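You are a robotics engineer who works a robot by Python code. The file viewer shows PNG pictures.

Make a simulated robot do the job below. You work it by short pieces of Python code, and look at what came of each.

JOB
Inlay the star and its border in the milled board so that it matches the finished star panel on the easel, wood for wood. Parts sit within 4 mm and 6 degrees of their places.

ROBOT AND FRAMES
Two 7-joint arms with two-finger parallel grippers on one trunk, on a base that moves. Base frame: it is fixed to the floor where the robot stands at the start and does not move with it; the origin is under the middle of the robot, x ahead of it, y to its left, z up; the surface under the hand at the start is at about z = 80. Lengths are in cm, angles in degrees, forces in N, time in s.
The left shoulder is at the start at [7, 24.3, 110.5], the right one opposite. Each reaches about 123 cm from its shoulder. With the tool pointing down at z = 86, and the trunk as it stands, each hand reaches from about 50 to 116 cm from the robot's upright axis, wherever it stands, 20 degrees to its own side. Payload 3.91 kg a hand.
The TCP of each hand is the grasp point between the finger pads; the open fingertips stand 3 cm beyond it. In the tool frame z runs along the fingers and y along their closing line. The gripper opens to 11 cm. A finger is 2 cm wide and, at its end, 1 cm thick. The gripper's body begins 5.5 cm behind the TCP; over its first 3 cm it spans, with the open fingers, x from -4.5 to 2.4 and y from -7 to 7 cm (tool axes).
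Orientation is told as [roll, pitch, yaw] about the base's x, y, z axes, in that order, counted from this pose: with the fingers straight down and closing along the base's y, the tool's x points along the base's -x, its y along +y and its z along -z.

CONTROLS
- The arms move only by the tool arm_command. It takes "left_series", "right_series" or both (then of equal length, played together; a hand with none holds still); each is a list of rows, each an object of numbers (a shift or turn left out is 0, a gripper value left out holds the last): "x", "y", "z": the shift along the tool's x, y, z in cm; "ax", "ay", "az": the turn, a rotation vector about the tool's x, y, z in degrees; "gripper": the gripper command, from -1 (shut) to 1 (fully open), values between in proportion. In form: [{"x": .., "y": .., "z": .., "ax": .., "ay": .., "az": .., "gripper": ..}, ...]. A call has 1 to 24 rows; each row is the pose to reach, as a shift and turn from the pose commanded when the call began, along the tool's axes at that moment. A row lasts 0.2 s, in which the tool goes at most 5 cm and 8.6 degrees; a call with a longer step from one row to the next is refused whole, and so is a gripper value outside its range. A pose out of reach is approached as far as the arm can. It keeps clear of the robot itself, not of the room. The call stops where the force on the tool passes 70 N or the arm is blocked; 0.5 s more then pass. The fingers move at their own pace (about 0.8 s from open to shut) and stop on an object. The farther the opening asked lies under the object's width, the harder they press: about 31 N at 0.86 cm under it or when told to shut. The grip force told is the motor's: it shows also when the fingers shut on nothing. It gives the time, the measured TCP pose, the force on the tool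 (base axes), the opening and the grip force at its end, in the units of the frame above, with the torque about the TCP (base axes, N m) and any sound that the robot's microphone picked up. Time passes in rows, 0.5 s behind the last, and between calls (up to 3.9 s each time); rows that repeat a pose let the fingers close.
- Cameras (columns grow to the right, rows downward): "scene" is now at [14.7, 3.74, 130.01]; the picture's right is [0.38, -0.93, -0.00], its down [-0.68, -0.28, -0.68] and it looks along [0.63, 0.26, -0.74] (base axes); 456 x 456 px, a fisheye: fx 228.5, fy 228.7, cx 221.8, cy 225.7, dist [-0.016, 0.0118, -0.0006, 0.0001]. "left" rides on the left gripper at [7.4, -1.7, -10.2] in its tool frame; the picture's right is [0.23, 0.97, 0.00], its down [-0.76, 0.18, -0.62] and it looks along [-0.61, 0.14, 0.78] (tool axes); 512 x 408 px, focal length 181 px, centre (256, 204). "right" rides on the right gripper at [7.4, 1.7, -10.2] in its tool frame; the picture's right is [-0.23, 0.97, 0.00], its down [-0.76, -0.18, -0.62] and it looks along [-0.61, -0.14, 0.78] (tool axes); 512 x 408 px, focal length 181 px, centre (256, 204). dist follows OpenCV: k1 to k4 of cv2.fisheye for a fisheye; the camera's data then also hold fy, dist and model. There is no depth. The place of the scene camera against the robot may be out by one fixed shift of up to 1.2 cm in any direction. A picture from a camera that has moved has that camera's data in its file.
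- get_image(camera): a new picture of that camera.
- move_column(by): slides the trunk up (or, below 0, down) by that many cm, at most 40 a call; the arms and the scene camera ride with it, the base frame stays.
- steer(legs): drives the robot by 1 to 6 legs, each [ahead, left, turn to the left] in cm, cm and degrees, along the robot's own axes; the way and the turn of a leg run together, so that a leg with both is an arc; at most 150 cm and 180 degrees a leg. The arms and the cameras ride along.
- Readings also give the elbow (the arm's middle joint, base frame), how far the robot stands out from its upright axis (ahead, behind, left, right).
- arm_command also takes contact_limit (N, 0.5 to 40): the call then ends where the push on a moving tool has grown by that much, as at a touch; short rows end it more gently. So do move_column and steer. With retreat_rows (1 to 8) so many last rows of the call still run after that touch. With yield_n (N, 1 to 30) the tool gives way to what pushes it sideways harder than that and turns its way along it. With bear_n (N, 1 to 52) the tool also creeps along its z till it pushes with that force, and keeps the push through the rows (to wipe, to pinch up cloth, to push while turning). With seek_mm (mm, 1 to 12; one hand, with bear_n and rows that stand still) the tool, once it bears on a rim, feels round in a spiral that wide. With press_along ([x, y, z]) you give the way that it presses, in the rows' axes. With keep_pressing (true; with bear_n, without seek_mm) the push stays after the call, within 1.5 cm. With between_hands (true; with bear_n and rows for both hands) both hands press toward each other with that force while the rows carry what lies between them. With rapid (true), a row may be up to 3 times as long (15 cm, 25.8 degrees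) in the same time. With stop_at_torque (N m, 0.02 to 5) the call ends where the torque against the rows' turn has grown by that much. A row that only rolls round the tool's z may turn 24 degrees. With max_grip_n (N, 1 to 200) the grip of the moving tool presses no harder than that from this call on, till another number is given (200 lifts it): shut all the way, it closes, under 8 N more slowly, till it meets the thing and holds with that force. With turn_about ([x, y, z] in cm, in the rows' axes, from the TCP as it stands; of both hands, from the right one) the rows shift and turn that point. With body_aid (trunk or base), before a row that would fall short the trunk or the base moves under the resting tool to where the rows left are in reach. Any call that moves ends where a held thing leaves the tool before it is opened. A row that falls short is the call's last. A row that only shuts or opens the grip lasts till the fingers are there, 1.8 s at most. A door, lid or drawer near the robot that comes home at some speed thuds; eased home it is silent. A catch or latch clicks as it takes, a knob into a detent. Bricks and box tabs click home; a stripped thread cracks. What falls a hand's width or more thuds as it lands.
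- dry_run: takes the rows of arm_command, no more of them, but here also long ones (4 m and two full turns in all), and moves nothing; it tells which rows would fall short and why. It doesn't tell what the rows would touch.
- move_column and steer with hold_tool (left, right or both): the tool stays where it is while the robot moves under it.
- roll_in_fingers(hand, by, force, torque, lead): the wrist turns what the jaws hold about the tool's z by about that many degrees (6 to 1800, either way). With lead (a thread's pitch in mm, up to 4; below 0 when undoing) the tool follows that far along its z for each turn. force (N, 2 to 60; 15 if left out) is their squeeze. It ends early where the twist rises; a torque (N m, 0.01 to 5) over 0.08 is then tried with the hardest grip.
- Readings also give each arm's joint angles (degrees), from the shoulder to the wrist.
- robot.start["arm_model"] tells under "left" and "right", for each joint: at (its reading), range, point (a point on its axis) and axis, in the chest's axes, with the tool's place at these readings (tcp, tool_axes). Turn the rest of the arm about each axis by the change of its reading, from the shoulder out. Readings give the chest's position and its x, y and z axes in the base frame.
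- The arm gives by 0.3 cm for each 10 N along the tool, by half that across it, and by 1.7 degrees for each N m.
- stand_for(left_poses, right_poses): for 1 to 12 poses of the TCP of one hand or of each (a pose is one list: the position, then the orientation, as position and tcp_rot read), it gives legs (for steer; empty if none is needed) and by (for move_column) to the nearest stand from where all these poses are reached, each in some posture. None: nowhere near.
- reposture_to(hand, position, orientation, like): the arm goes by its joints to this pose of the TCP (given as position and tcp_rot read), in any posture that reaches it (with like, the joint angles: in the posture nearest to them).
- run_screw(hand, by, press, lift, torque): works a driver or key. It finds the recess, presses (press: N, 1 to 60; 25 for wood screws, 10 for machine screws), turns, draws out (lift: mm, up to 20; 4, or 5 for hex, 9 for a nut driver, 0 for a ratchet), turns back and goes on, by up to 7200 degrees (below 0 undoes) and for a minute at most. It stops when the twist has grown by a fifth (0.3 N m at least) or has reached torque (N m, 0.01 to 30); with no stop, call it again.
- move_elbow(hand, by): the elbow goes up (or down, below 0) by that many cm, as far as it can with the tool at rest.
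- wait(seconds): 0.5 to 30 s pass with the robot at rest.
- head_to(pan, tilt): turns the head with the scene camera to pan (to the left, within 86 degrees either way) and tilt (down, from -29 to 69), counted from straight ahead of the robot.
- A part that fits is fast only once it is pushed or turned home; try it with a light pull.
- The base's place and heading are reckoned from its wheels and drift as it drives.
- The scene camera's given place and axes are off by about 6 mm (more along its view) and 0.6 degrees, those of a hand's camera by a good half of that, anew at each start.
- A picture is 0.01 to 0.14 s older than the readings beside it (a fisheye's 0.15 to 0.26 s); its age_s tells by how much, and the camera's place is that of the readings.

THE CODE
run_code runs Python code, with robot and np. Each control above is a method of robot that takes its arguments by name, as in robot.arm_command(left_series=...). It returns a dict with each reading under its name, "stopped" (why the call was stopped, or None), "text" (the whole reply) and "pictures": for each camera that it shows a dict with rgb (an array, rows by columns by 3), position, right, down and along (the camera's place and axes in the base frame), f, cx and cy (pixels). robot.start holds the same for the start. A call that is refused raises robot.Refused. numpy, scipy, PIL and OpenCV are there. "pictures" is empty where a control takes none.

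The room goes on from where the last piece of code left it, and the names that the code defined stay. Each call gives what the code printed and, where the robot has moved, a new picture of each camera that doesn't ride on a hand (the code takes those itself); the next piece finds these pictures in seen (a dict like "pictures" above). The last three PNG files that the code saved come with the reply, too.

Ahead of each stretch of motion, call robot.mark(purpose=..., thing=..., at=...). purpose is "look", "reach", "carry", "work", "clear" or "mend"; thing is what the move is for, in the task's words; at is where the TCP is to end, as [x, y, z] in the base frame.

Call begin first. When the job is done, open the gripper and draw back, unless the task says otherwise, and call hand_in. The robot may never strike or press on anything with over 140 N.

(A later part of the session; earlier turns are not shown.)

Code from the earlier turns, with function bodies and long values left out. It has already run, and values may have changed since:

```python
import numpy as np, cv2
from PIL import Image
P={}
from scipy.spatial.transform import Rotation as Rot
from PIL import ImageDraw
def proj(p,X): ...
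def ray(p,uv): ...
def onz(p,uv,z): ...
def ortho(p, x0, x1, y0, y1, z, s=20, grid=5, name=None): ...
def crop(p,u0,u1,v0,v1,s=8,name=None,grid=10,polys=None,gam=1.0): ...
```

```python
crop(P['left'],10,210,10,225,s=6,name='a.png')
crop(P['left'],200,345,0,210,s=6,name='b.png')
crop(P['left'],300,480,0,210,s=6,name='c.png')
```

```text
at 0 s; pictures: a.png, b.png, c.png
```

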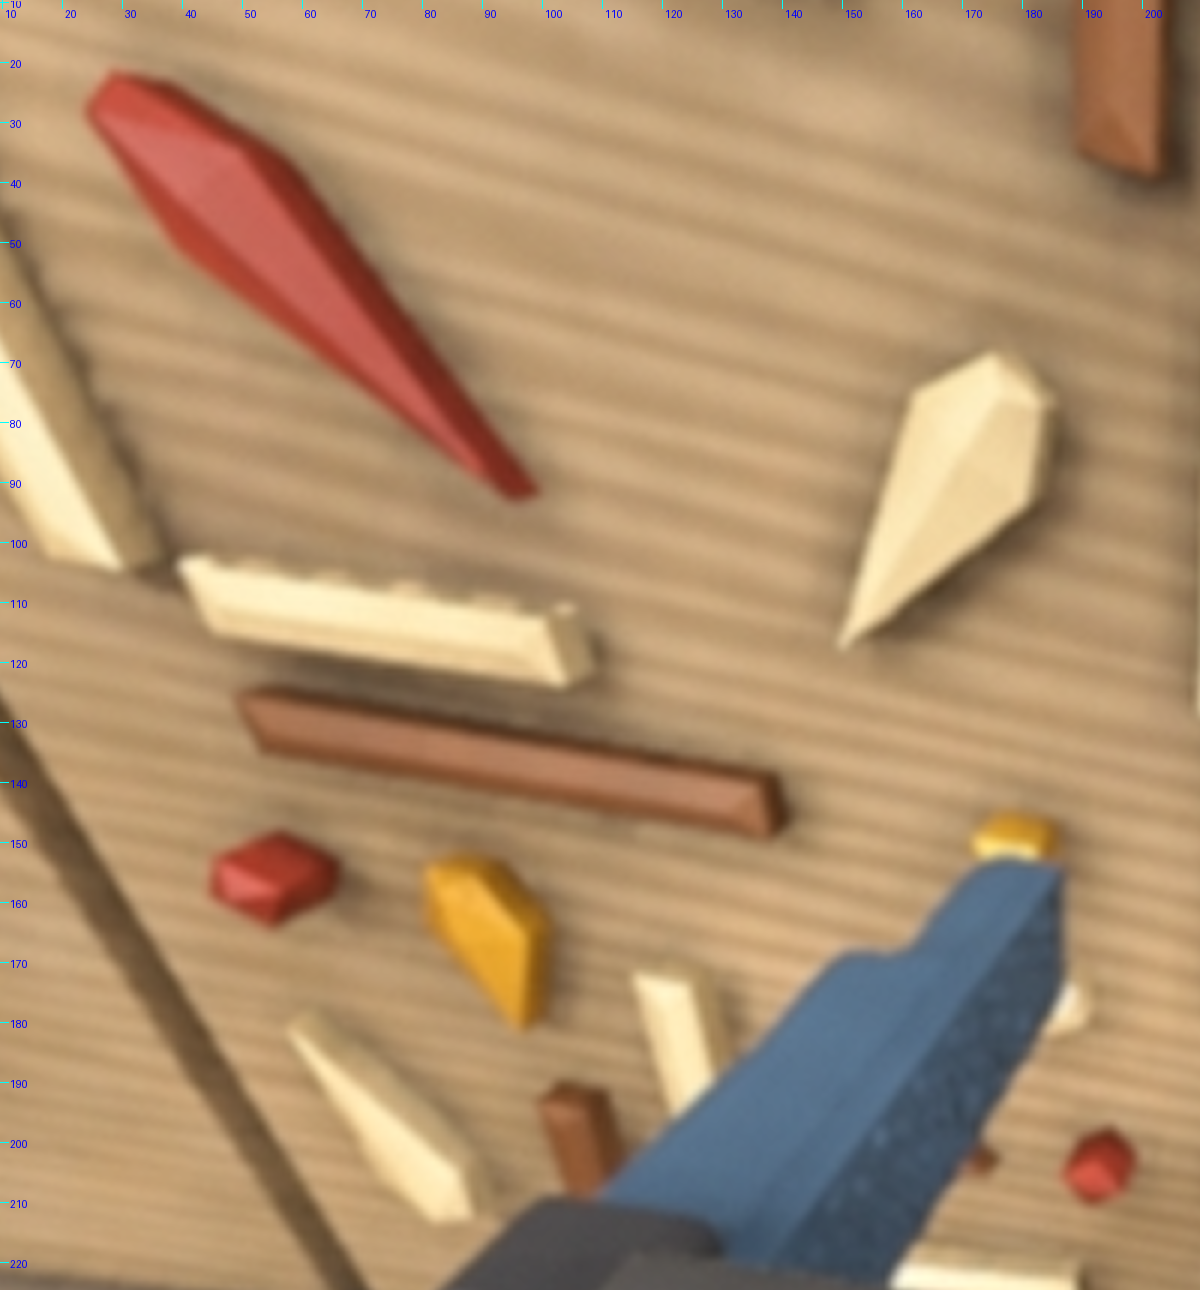

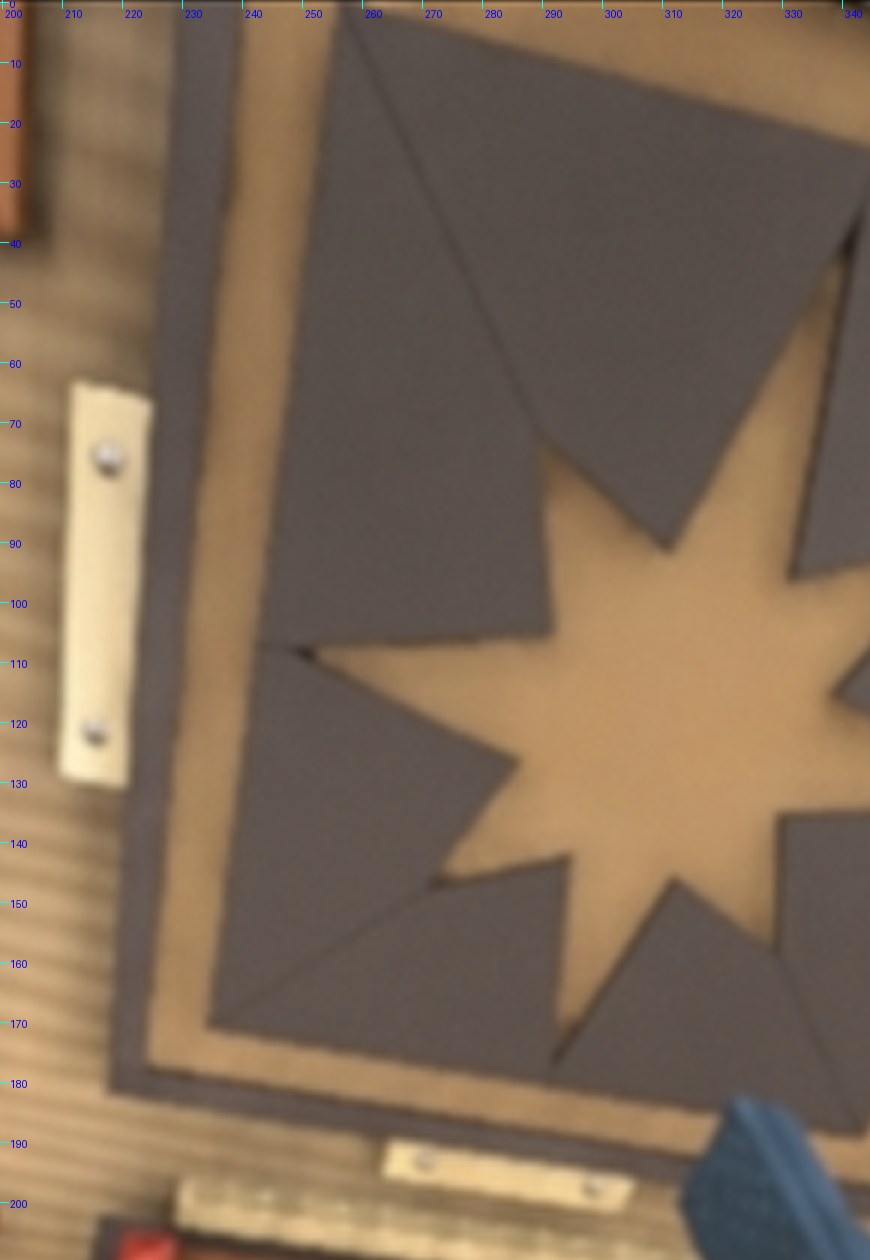

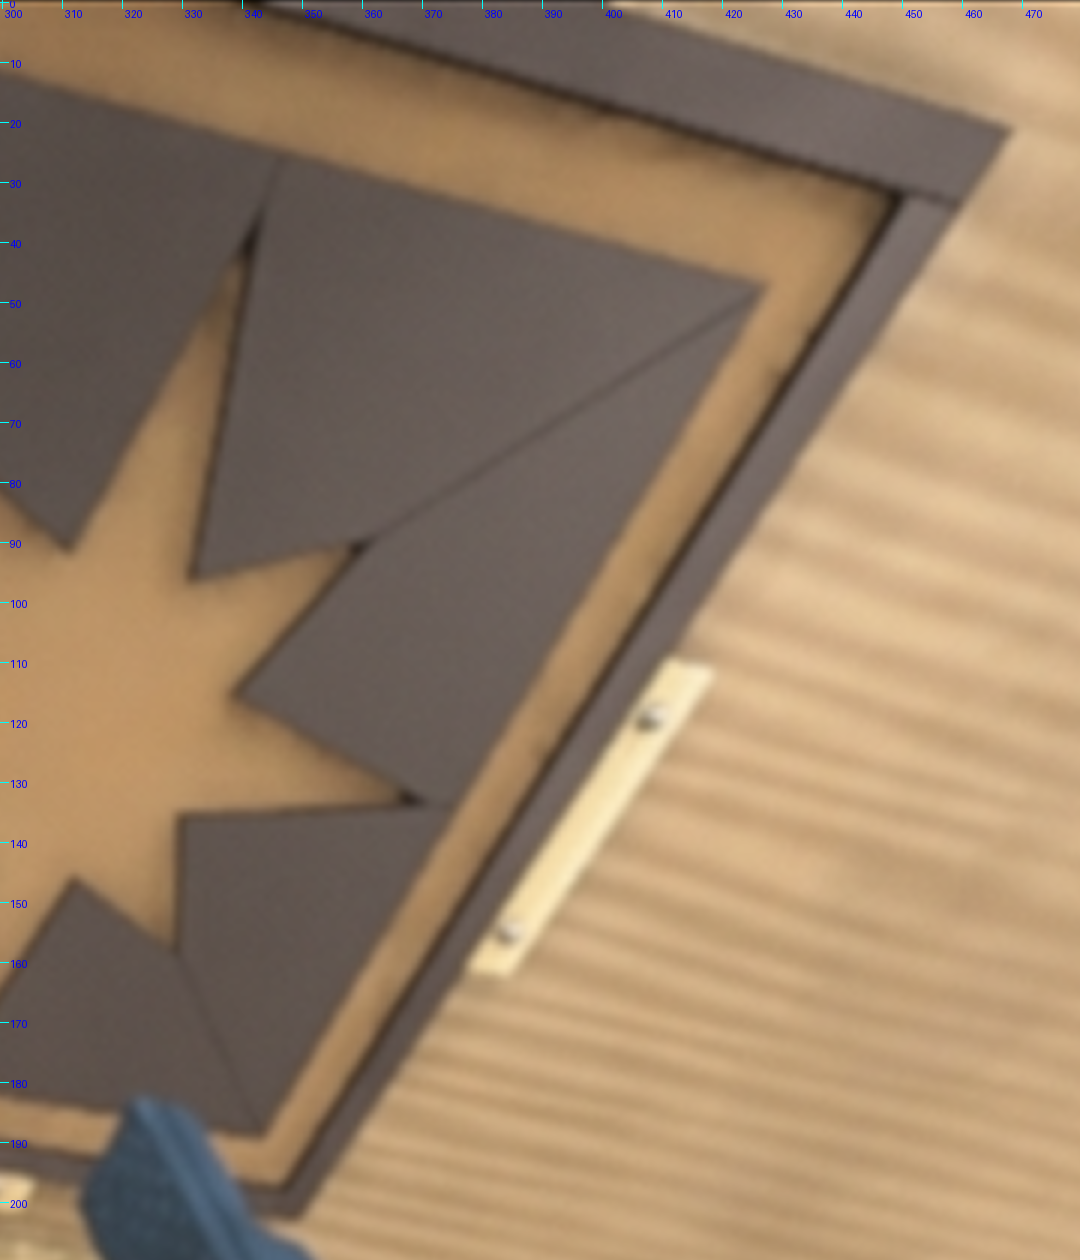

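```python
np.set_printoptions(precision=2,suppress=True,linewidth=150)
def tri(obs):
    A=np.zeros((3,3));b=np.zeros(3)
    for p,uv in obs:
        d=ray(p,uv);M=np.eye(3)-np.outer(d,d);A+=M;b+=M@p['position']
    X=np.linalg.solve(A,b)
    return X,[np.round(proj(p,X)-uv,1) for p,uv in obs]
L,R_,S=P['left'],P['right'],P['scene']
print('brown long',tri([(L,(48.5,125.5)),(R_,(297.7,87.3))]))
print(tri([(L,(53,135)),(R_,(299.7,100))]))
print(tri([(L,(136,138.5)),(R_,(403,53.7))]))
print(tri([(L,(138,149)),(R_,(401.3,68))]))
print('cream short',tri([(L,(39.3,103.5)),(R_,(297.5,58))]))
print(tri([(L,(45,115)),(R_,(299,73))]))
print(tri([(L,(100,112.5)),(R_,(368.5,30.5))]))
print(tri([(L,(104,124))  ,(R_,(367.5,47))]))
print('red block apex',tri([(L,(46,156.5))  ,(R_,(293.5,131.7))]))
print('red block2 apex',tri([(L,(190,206.3))  ,(R_,(457,130))]))
print('yellow tip top',tri([(L,(96.5,181.5))  ,(R_,(329,148))]))
print('board corner NE',tri([(L,(217.5,181.5)),(R_,(491.5,108)),(S,(213.5,176.5))]))
print('board corner NE',tri([(L,(217.5,181.5)),(S,(213.5,176.5))]))
print('red ray tip',tri([(L,(94.5,93)),(S,(265,217))]),tri([(L,(99.7,91.5)),(S,(265,220))]))
for z in [79,79.5,80]:
  print(z,onz(R_,[(447.5,51.5),(452,36),(392.7,109.5),(484.5,118),(465,189)],z))
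```

```text
brown long (array([71.4 ,  0.62, 81.3 ]), [array([-0.7, -1.2]), array([0.5, 1.3])])
(array([73.2 ,  0.74, 81.39]), [array([-0.4, -0.7]), array([0.3, 0.8])])
(array([70.52, 16.06, 81.24]), [array([0. , 0.1]), array([-0. , -0.1])])
(array([72.4 , 16.19, 81.45]), [array([-0.2, -0.7]), array([0.2, 0.9])])
cream short (array([67.64,  0.88, 81.43]), [array([-0.8, -1.1]), array([0.5, 1.3])])
(array([69.51,  0.94, 81.41]), [array([-0.6, -1. ]), array([0.4, 1.1])])
(array([66.85, 10.7 , 81.42]), [array([-0.4, -0.8]), array([0.2, 1. ])])
(array([68.72, 10.85, 81.43]), [array([-0.5, -1.2]), array([0.4, 1.5])])
red block apex (array([77.54, -1.02, 82.86]), [array([-0.1, -0.1]), array([0. , 0.1])])
red block2 apex (array([83.75, 26.91, 83.12]), [array([-0. , -0.4]), array([0.2, 0.5])])
yellow tip top (array([82.79,  5.66, 81.35]), [array([-0.1, -0.3]), array([0.1, 0.3])])
board corner NE (array([79.94, 33.04, 79.83]), [array([2. , 8.7]), array([ -0.6, -14. ]), array([ 2. , -0.2])])
board corner NE (array([76.32, 32.41, 82.1 ]), [array([-0.8,  0.7]), array([-0.5,  0.4])])
red ray tip (array([64.29, 10.09, 80.96]), [array([-1.4,  1.2]), array([-0.7,  0.7])]) (array([64.31,  9.98, 79.59]), [array([-1.8,  1.5]), array([-1. ,  0.8])])
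79 [[ 72.1   24.13  79.  ]
 [ 70.25  24.05  79.  ]
 [ 79.    17.69  79.  ]
 [ 84.52  34.92  79.  ]
 [102.    38.93  79.  ]]
79.5 [[ 72.02  23.74  79.5 ]
 [ 70.2   23.66  79.5 ]
 [ 78.83  17.38  79.5 ]
 [ 84.27  34.38  79.5 ]
 [101.52  38.34  79.5 ]]
80 [[ 71.95  23.34  80.  ]
 [ 70.15  23.26  80.  ]
 [ 78.65  17.07  80.  ]
 [ 84.03  33.84  80.  ]
 [101.04  37.74  80.  ]]
at 0 s; pictures: none, as the robot has not moved
```

```python
def onplane(p,O,U,V,u0,u1,v0,v1,s):
    us=u0+(np.arange(int((u1-u0)*s))+.5)/s; vs=v1-(np.arange(int((v1-v0)*s))+.5)/s
    UU,VV=np.meshgrid(us,vs)
    X=np.array(O)+UU[...,None]*np.array(U)+VV[...,None]*np.array(V)
    uv=np.nan_to_num(proj(p,X),nan=-99).astype(np.float32)
    return cv2.remap(p['rgb'],uv[...,0],uv[...,1],cv2.INTER_CUBIC)
a=np.radians(2.2)
Uw=np.array([np.sin(a),-np.cos(a),0])
rows=[]
for p in (S,R_,L):
    im=onplane(p,[104,0,80],Uw,[0,0,1],-90,50,-8,35,8).astype(float)
    g=im.mean(-1)
    rows.append(np.clip((g-90)*2.5,0,255).astype(np.uint8))
Image.fromarray(np.vstack(rows)).save('a.png')
# easel panel corners
print(tri([(L,(213.5,202.5)),(S,(220.5,167.5))]))
print('red corner apex',tri([(L,(224.5,210)),(S,(212.5,161))]))
print('S ray tip',tri([(L,(280.5,226.5)),(S,(182.3,150))]))
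crop(P['left'],190,350,180,260,s=7,name='b.png')
crop(P['right'],430,512,90,230,s=7,name='c.png')
```

```text
(array([82.2 , 32.1 , 82.51]), [array([-0.7,  0.8]), array([-0.5,  0.4])])
red corner apex (array([81.65, 35.07, 85.1 ]), [array([-0.6,  0.7]), array([-0.4,  0.4])])
S ray tip (array([81.78, 48.19, 87.41]), [array([-1.3,  1. ]), array([-0.8,  0.5])])
at 0 s; pictures: a.png, b.png, c.png
```

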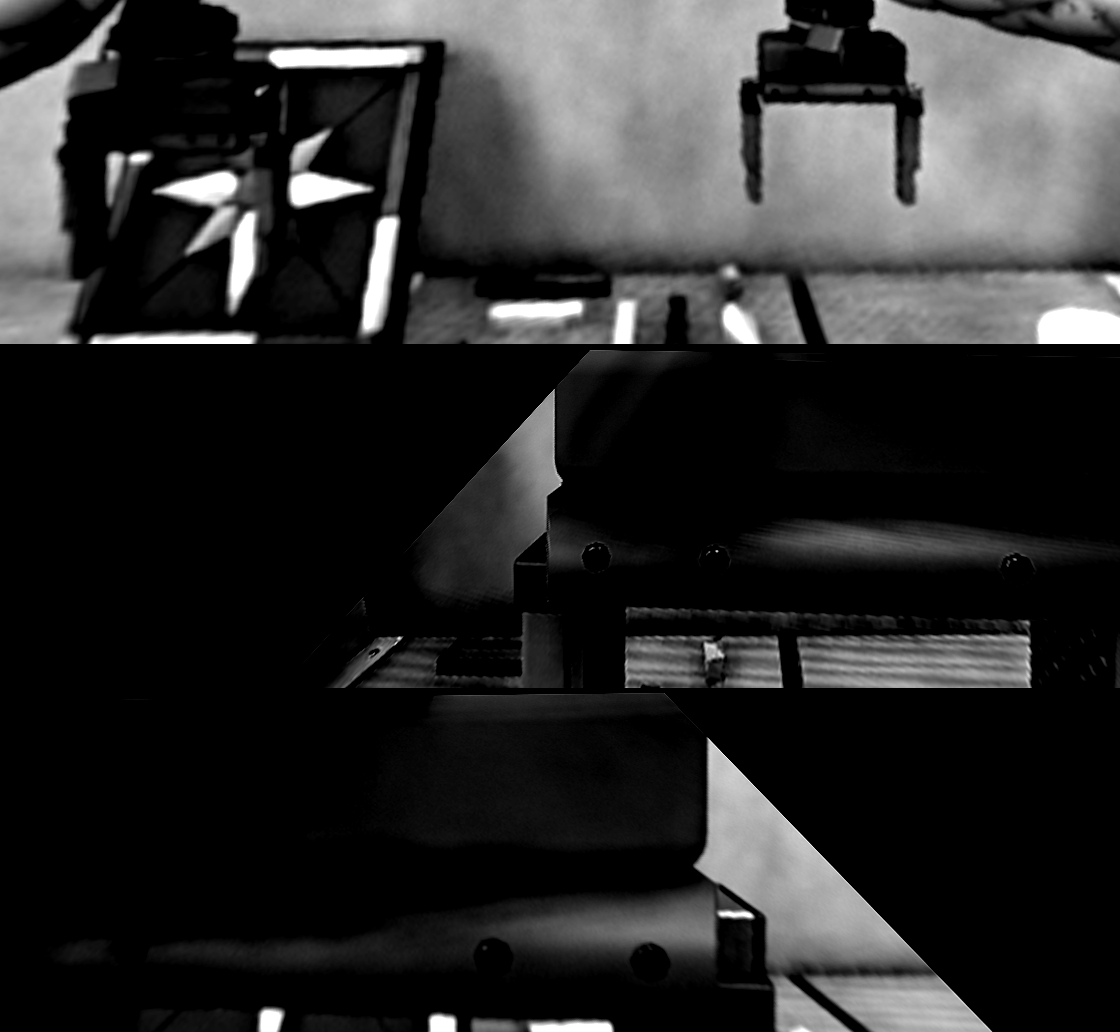

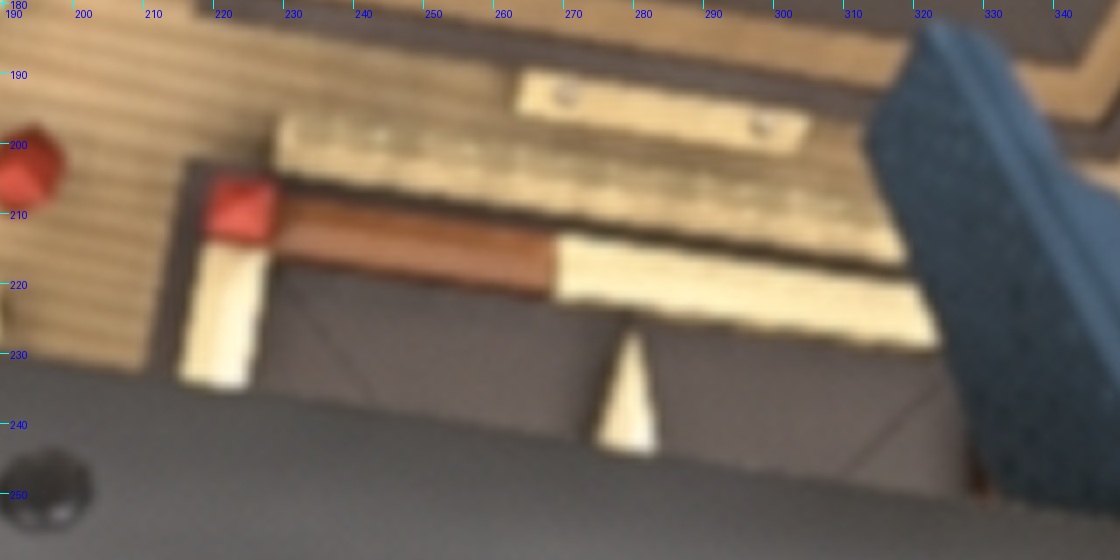

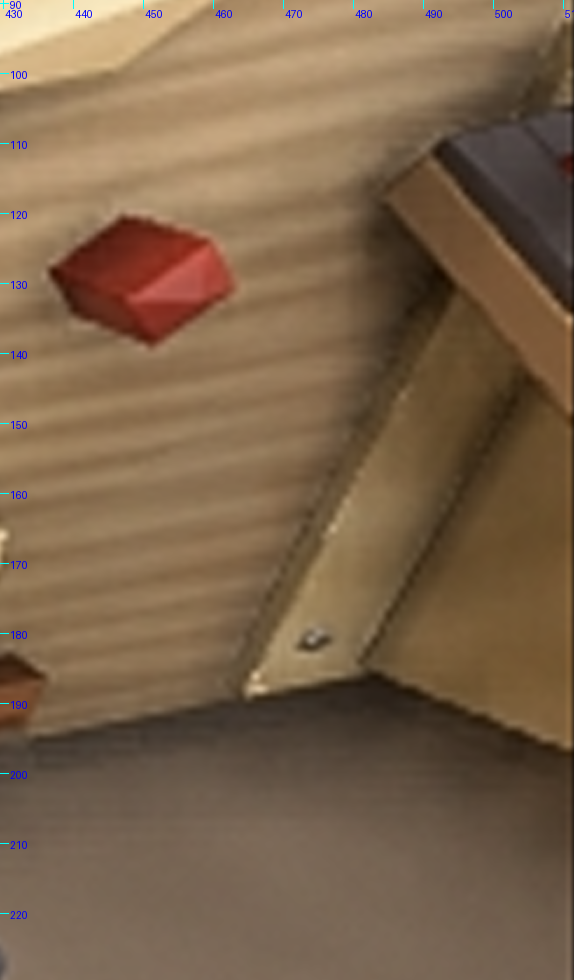

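```python
def planeuv(p,O,U,V,us,vs):
    UU,VV=np.meshgrid(us,vs)
    X=np.array(O)+UU[...,None]*np.array(U)+VV[...,None]*np.array(V)
    return proj(p,X)
def samp(im,uv):
    uv=np.nan_to_num(uv,nan=-99).astype(np.float32)
    return cv2.remap(im,uv[...,0],uv[...,1],cv2.INTER_LINEAR)
gs=cv2.GaussianBlur(S['rgb'].mean(-1).astype(np.float32),(0,0),0.5)
for nm,p,box in [('right',R_,(455,508,205,262)),('right2',R_,(470,508,262,330)),('left',L,(2,60,232,290)),('left2',L,(425,508,290,330))]:
    g=cv2.GaussianBlur(p['rgb'].mean(-1).astype(np.float32),(0,0),1.5)
    uu,vv=np.meshgrid(np.arange(box[0],box[1]),np.arange(box[2],box[3]))
    rgb=p['rgb'][vv,uu].astype(float); m=(rgb[...,0]>rgb[...,2]+12); m=cv2.erode(m.astype(np.uint8),np.ones((7,7)))>0
    d=ray(p,np.stack([uu,vv],-1)); n=np.array([np.cos(a),np.sin(a),0]); out=[]
    for xw in range(100,118):
        t=((np.array([xw,0,0])-p['position'])@n)/(d@n); X=p['position']+d*t[...,None]
        s_=samp(gs,proj(S,X)); A=np.stack([np.ones(m.sum()),uu[m],vv[m]],1)
        f=lambda y:y-A@np.linalg.lstsq(A,y,rcond=None)[0]
        out.append(np.corrcoef(f(s_[m]),f(g[vv,uu][m]))[0,1])
    print(nm,m.sum(),np.array(out))
print(onz(R_,[(435,194.5),(280,224.5),(190,242)],80))
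# easel plane from the panel's outer corners, side 33.4
from scipy.optimize import least_squares
def panel(q):
    O=q[:3];yaw,tilt=q[3:5]
    U=np.array([np.sin(yaw),-np.cos(yaw),0]);V=np.array([np.cos(yaw)*np.cos(tilt),np.sin(yaw)*np.cos(tilt),np.sin(tilt)])
    return O,U,V
def res(q):
    O,U,V=panel(q);h=16.4
    return np.r_[proj(S,O+h*U+h*V)-(233.5,86),proj(S,O+h*U-h*V)-(220.5,167),proj(S,O-h*U-h*V)-(148.5,156.5),proj(L,O+h*U-h*V)-(216,202.5)]
o=least_squares(res,[90,49,97,.04,1.1]);print(o.x[:3],np.degrees(o.x[3:]),o.fun)
EO,EU,EV=panel(o.x)
Image.fromarray(onplane(S,EO+np.cross(EU,EV)*1.1,EU,EV,-19,19,-19,19,25)).save('a.png')
```

```text
right 3021 [ 0.37  0.76  0.83  0.34 -0.22 -0.52 -0.63 -0.59 -0.47 -0.33 -0.2  -0.06  0.07  0.18  0.27  0.32  0.34  0.32]
right2 2170 [ 0.79  0.85  0.91  0.87  0.65  0.36  0.08 -0.15 -0.35 -0.51 -0.64 -0.73 -0.79 -0.83 -0.86 -0.79 -0.65 -0.49]
left 3364 [0.6  0.69 0.63 0.49 0.34 0.23 0.17 0.12 0.07 0.04 0.08 0.15 0.21 0.26 0.25 0.18 0.12 0.08]
left2 3291 [ 0.03  0.02  0.01  0.01 -0.   -0.01 -0.01 -0.01 -0.02 -0.02 -0.02 -0.01 -0.01 -0.    0.01  0.02  0.03  0.04]
[[101.21  31.39  80.  ]
 [102.87  -6.91  80.  ]
 [104.11 -34.84  80.  ]]
[89.84 49.32 96.38] [ 2.28 60.64] [-0.01  0.01 -1.45  1.23  0.08  0.08 -0.82  0.89]
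at 0 s; pictures: a.png
```

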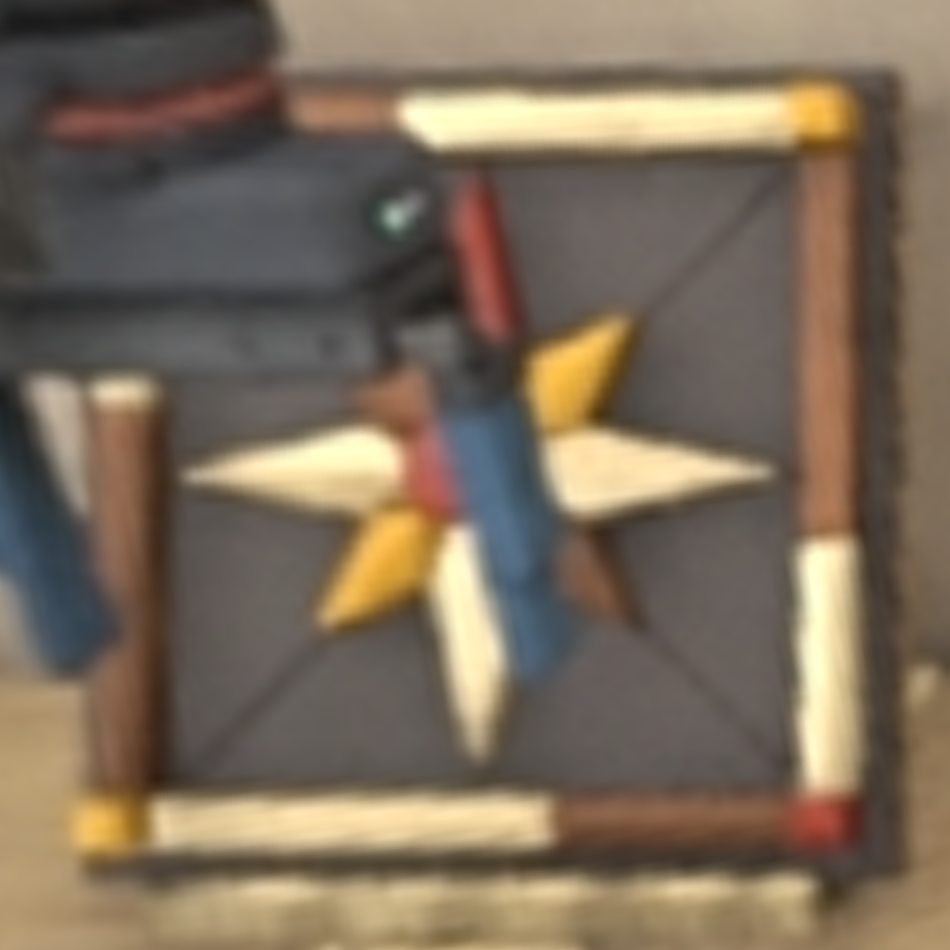

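```python
from scipy.ndimage import map_coordinates, gaussian_filter
R0=np.diag([-1.,1,-1])
def rpy2R(r): return Rot.from_euler('xyz',r,degrees=True).as_matrix()@R0
def R2rpy(R): return Rot.from_matrix(R@R0.T).as_euler('xyz',degrees=True)
def Rz(d): return Rot.from_euler('z',d,degrees=True).as_matrix()
DIM={'SL':dict(L=15.5,W=1.87,h=1.5,hr=.35,i=.9),'SS':dict(L=10.0,W=1.87,h=1.5,hr=.35,i=.9),
     'B':dict(W=1.87,h=2.7,hr=.4),
     'RL':dict(a=2.2,w0=.85,w=1.7,b=7.3,h=1.5,hr=.5,xa=0.),'RS':dict(a=2.2,w0=.85,w=1.7,b=4.,h=1.5,hr=.5,xa=0.),
     'C':dict(ap=2.05,h=2.7,hr=.6)}
def shape(t,d):
    if t in('SL','SS'):
        l,w=d['L']/2,d['W']/2; poly=[(l,-w),(l,w),(-l,w),(-l,-w)]; top=[(l-d['i'],0),(-l+d['i'],0)]
    elif t=='B':
        w=d['W']/2; poly=[(w,-w),(w,w),(-w,w),(-w,-w)]; top=[(0,0)]
    elif t=='C':
        r=d['ap']/np.cos(np.pi/8); poly=[(r*np.cos(k*np.pi/4+np.pi/8),r*np.sin(k*np.pi/4+np.pi/8)) for k in range(8)]; top=[(0,0)]
    else:
        poly=[(d['b'],0),(0,d['w']),(-d['a'],d['w0']),(-d['a'],-d['w0']),(0,-d['w'])]; top=[(d['xa'],0)]
    n=len(poly)
    V=np.array([(x,y,0) for x,y in poly]+[(x,y,d['h']) for x,y in poly]+[(x,y,d['h']+d['hr']) for x,y in top],float)
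    F=[list(range(n))[::-1]]+[[i,(i+1)%n,n+(i+1)%n,n+i] for i in range(n)]
    if len(top)==1: F+=[[n+i,n+(i+1)%n,2*n] for i in range(n)]
    else: F+=[[4,5,8],[5,6,9,8],[6,7,9],[7,4,8,9]]
    return V,F,n
def planes(V,F):
    N=np.array([np.cross(V[f[1]]-V[f[0]],V[f[2]]-V[f[1]]) for f in F]);N/=np.linalg.norm(N,axis=1)[:,None]
    return N,np.array([N[i]@V[f[0]] for i,f in enumerate(F)])
def visedges(V,F,C):
    N,D=planes(V,F); fr=N@C>D; E={}
    for i,f in enumerate(F):
        for k in range(len(f)):
            E.setdefault(tuple(sorted((f[k],f[(k+1)%len(f)]))),[]).append(fr[i])
    return [(e,not all(v)) for e,v in E.items() if any(v)]
def occluded(X,C,V,F,grow=.1):
    N,D=planes(V,F);D=D+grow; d=X-C; num=D-N@C; den=d@N.T
    with np.errstate(divide='ignore',invalid='ignore'): t=num/den
    t0=np.where(den<0,t,-1e9).max(1); t1=np.where(den>0,t,1e9).min(1)
    return (t0<t1)&(t0<.999)&(t1>0)
def wverts(pt,pose=None,d=None):
    V,F,n=shape(pt['t'],d or DIM[pt['t']]); q=pt['q'] if pose is None else pose
    Rm=Rz(q[3]) if len(q)==4 else Rz(q[3])@Rot.from_rotvec([q[4],q[5],0],degrees=True).as_matrix()
    return V@Rm.T+np.array(q[:3]),F,n
def prep(p,cam):
    im=p['rgb'].astype(np.float32); p['sm']=gaussian_filter(im,(.6,.6,0)); p['cam']=cam
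    m=np.zeros(im.shape[:2],np.uint8)
    if cam!='scene':
        m[(p['sm'][...,2]-p['sm'][...,0])>9]=1
        m=cv2.morphologyEx(m,cv2.MORPH_OPEN,np.ones((2,2)))
        pl=[(60,250),(100,208),(130,219),(385,256),(425,300),(512,330),(512,408),(0,408),(0,330)]
        if cam=='right': pl=[(511-u,v-2) for u,v in pl]
        cv2.fillPoly(m,[np.array(pl,np.int32)],1)
    m[:1]=1;m[-1:]=1;m[:,:1]=1;m[:,-1:]=1
    p['mask']=cv2.dilate(m,np.ones((5,5)))>0
    return p
def search(p,uv,nrm,rad,sign=None):
    s=np.arange(-rad-1,rad+1.01,.25); pts=uv[:,None]+s[None,:,None]*nrm[:,None]
    I=np.stack([map_coordinates(p['sm'][...,c],[pts[...,1],pts[...,0]],order=1,mode='nearest') for c in range(3)],-1)
    dI=(I[:,4:]-I[:,:-4]); ss=s[2:-2]
    g=np.linalg.norm(dI,axis=-1) if sign is None else np.maximum(dI[...,0]*sign,0)*1.5
    g=gaussian_filter(g,(0,1.2))
    pk=np.zeros_like(g,bool); pk[:,1:-1]=(g[:,1:-1]>=g[:,2:])&(g[:,1:-1]>g[:,:-2])
    sc=np.where(pk,np.minimum(g,40)*np.exp(-.5*(ss/(rad*.7))**2),0); k=np.clip(sc.argmax(1),1,len(ss)-2); i=np.arange(len(uv))
    a_,b_,c_=g[i,k-1],g[i,k],g[i,k+1]
    off=ss[k]+.25*np.clip(.5*(a_-c_)/np.minimum(a_-2*b_+c_,-1e-6),-1,1)
    return off,np.where(sc.max(1)>0,b_,0)
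def okpix(p,uv):
    h,w=p['mask'].shape; ok=np.all(np.isfinite(uv),1); u=np.nan_to_num(uv).round().astype(int)
    ok&=(u[:,0]>=0)&(u[:,0]<w)&(u[:,1]>=0)&(u[:,1]<h)
    ok[ok]=~p['mask'][u[ok,1],u[ok,0]]; return ok
def measure(p,V,E,rad,occ=(),step=2.,thr=5,signs=None,minsep=2.2):
    # E: list of (i,j,weight). returns i,j,t,target uv,normal,weight
    out=[]; UV=proj(p,V)
    for k,(i,j,w) in enumerate(E):
        if w<=0 or not np.all(np.isfinite(UV[[i,j]])): continue
        ln=np.linalg.norm(UV[j]-UV[i])
        if ln<5: continue
        n=int(min((ln-4)/step+1,70)); t=np.linspace(2/ln,1-2/ln,n) if n>1 else np.array([.5])
        X=V[i]+t[:,None]*(V[j]-V[i]); uv=proj(p,X); tg=(UV[j]-UV[i])/ln; nr=np.array([-tg[1],tg[0]])
        ok=okpix(p,uv)
        for Vo,Fo in occ: ok&=~occluded(X,p['position'],Vo,Fo)
        if minsep:
          for k2,(i2,j2,w2) in enumerate(E):
            if k2==k or not np.all(np.isfinite(UV[[i2,j2]])): continue
            d=UV[j2]-UV[i2]; s=np.clip((uv-UV[i2])@d/max(d@d,1e-9),0,1); ds=np.linalg.norm(uv-UV[i2]-s[:,None]*d,axis=1)
            if w2>=w or w2==0: ok&=(ds>minsep)|(w2==0 and w>=1)
        if not ok.any(): continue
        t=t[ok];uv=uv[ok];NR=np.tile(nr,(len(t),1))
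        sg=None
        if signs is not None and signs[k] is not None:
            sg=np.sign((proj(p,X[ok][:1]+.05*signs[k])[0]-uv[0])@nr)
        off,g=search(p,uv,NR,rad,sg); m=g>thr
        for tt,u,o,gg in zip(t[m],uv[m],off[m],g[m]): out.append((i,j,tt,*(u+o*nr),*nr,w*min(gg/25,1)**.75))
    return np.array(out).reshape(-1,8)
def eres(p,V,M):
    if not len(M): return np.zeros(0)
    i=M[:,0].astype(int);j=M[:,1].astype(int);X=V[i]+M[:,2:3]*(V[j]-V[i])
    return np.nan_to_num(((proj(p,X)-M[:,3:5])*M[:,5:7]).sum(1))*M[:,7]
def partE(pt,V,F,n,C):
    E=[]
    for (i,j),sil in visedges(V,F,C):
        if j<n: w=0 if (pt['c']=='cream' or pt.get('inlaid')) else .45
        elif i<n: w=(0 if pt['c']=='cream' else .7) if sil else .4
        elif j<2*n: w=1
        else: w=1 if sil else .7
        E.append((i,j,w))
    return E
def overlay(p,pts,name,s=5,box=None,extra=None,pad=14):
    polys=[];al=[]
    for pt in pts:
        V,F,n=wverts(pt);UV=proj(p,V);al.append(UV)
        for (i,j),sil in visedges(V,F,p['position']): polys.append((UV[[i,j]],(0,255,0,200) if i>=n else (0,120,255,160)))
    polys+=extra or []
    if box is None:
        al=np.vstack(al); box=(max(int(np.nanmin(al[:,0]))-pad,0),min(int(np.nanmax(al[:,0]))+pad,512),max(int(np.nanmin(al[:,1]))-pad,0),min(int(np.nanmax(al[:,1]))+pad,408))
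    return crop(p,*box,s=s,name=name,polys=polys,grid=20)
ZT=79.9
def mk(t,c,x,y,yaw): return dict(t=t,c=c,q=np.array([x,y,ZT,yaw],float))
PT={'bL1':mk('SL','brown',71.85,8.4,93),'bL2':mk('SL','brown',97.5,21.7,91),'cL1':mk('SL','cream',86.5,11.2,0.5),'cL2':mk('SL','cream',60.6,-2,4),
 'cS1':mk('SS','cream',68.2,5.8,94.5),'cS2':mk('SS','cream',92.5,21.3,94),'bS1':mk('SS','brown',48,27,0),'bS2':mk('SS','brown',91,5.8,0),
 'rB1':mk('B','red',83.7,27,35),'rB2':mk('B','red',77.6,-.9,60),'yB1':mk('B','yellow',71.1,24.1,3),'yB2':mk('B','yellow',98.2,-.1,10),
 'cR1':mk('RL','cream',60,23.2,-34),'cR2':mk('RL','cream',77,24.3,-82),'cR3':mk('RL','cream',91.6,-.5,-162),'rR':mk('RL','red',59.3,5.2,45),
 'bR1':mk('RS','brown',49.2,18.8,-131),'bR2':mk('RS','brown',84.7,18.4,75),'yR1':mk('RS','yellow',78.5,5.4,4),'yR2':mk('RS','yellow',50,5.9,-100),'C':mk('C','red',49.2,-4.3,0)}
for c in P: prep(P[c],c)
overlay(R_,PT.values(),'a.png',s=5,box=(250,500,0,230));overlay(L,PT.values(),'b.png',s=5,box=(0,220,0,230));overlay(S,PT.values(),'c.png',s=8,box=(175,325,145,290));
```

```text
at 0 s; pictures: a.png, b.png, c.png
```

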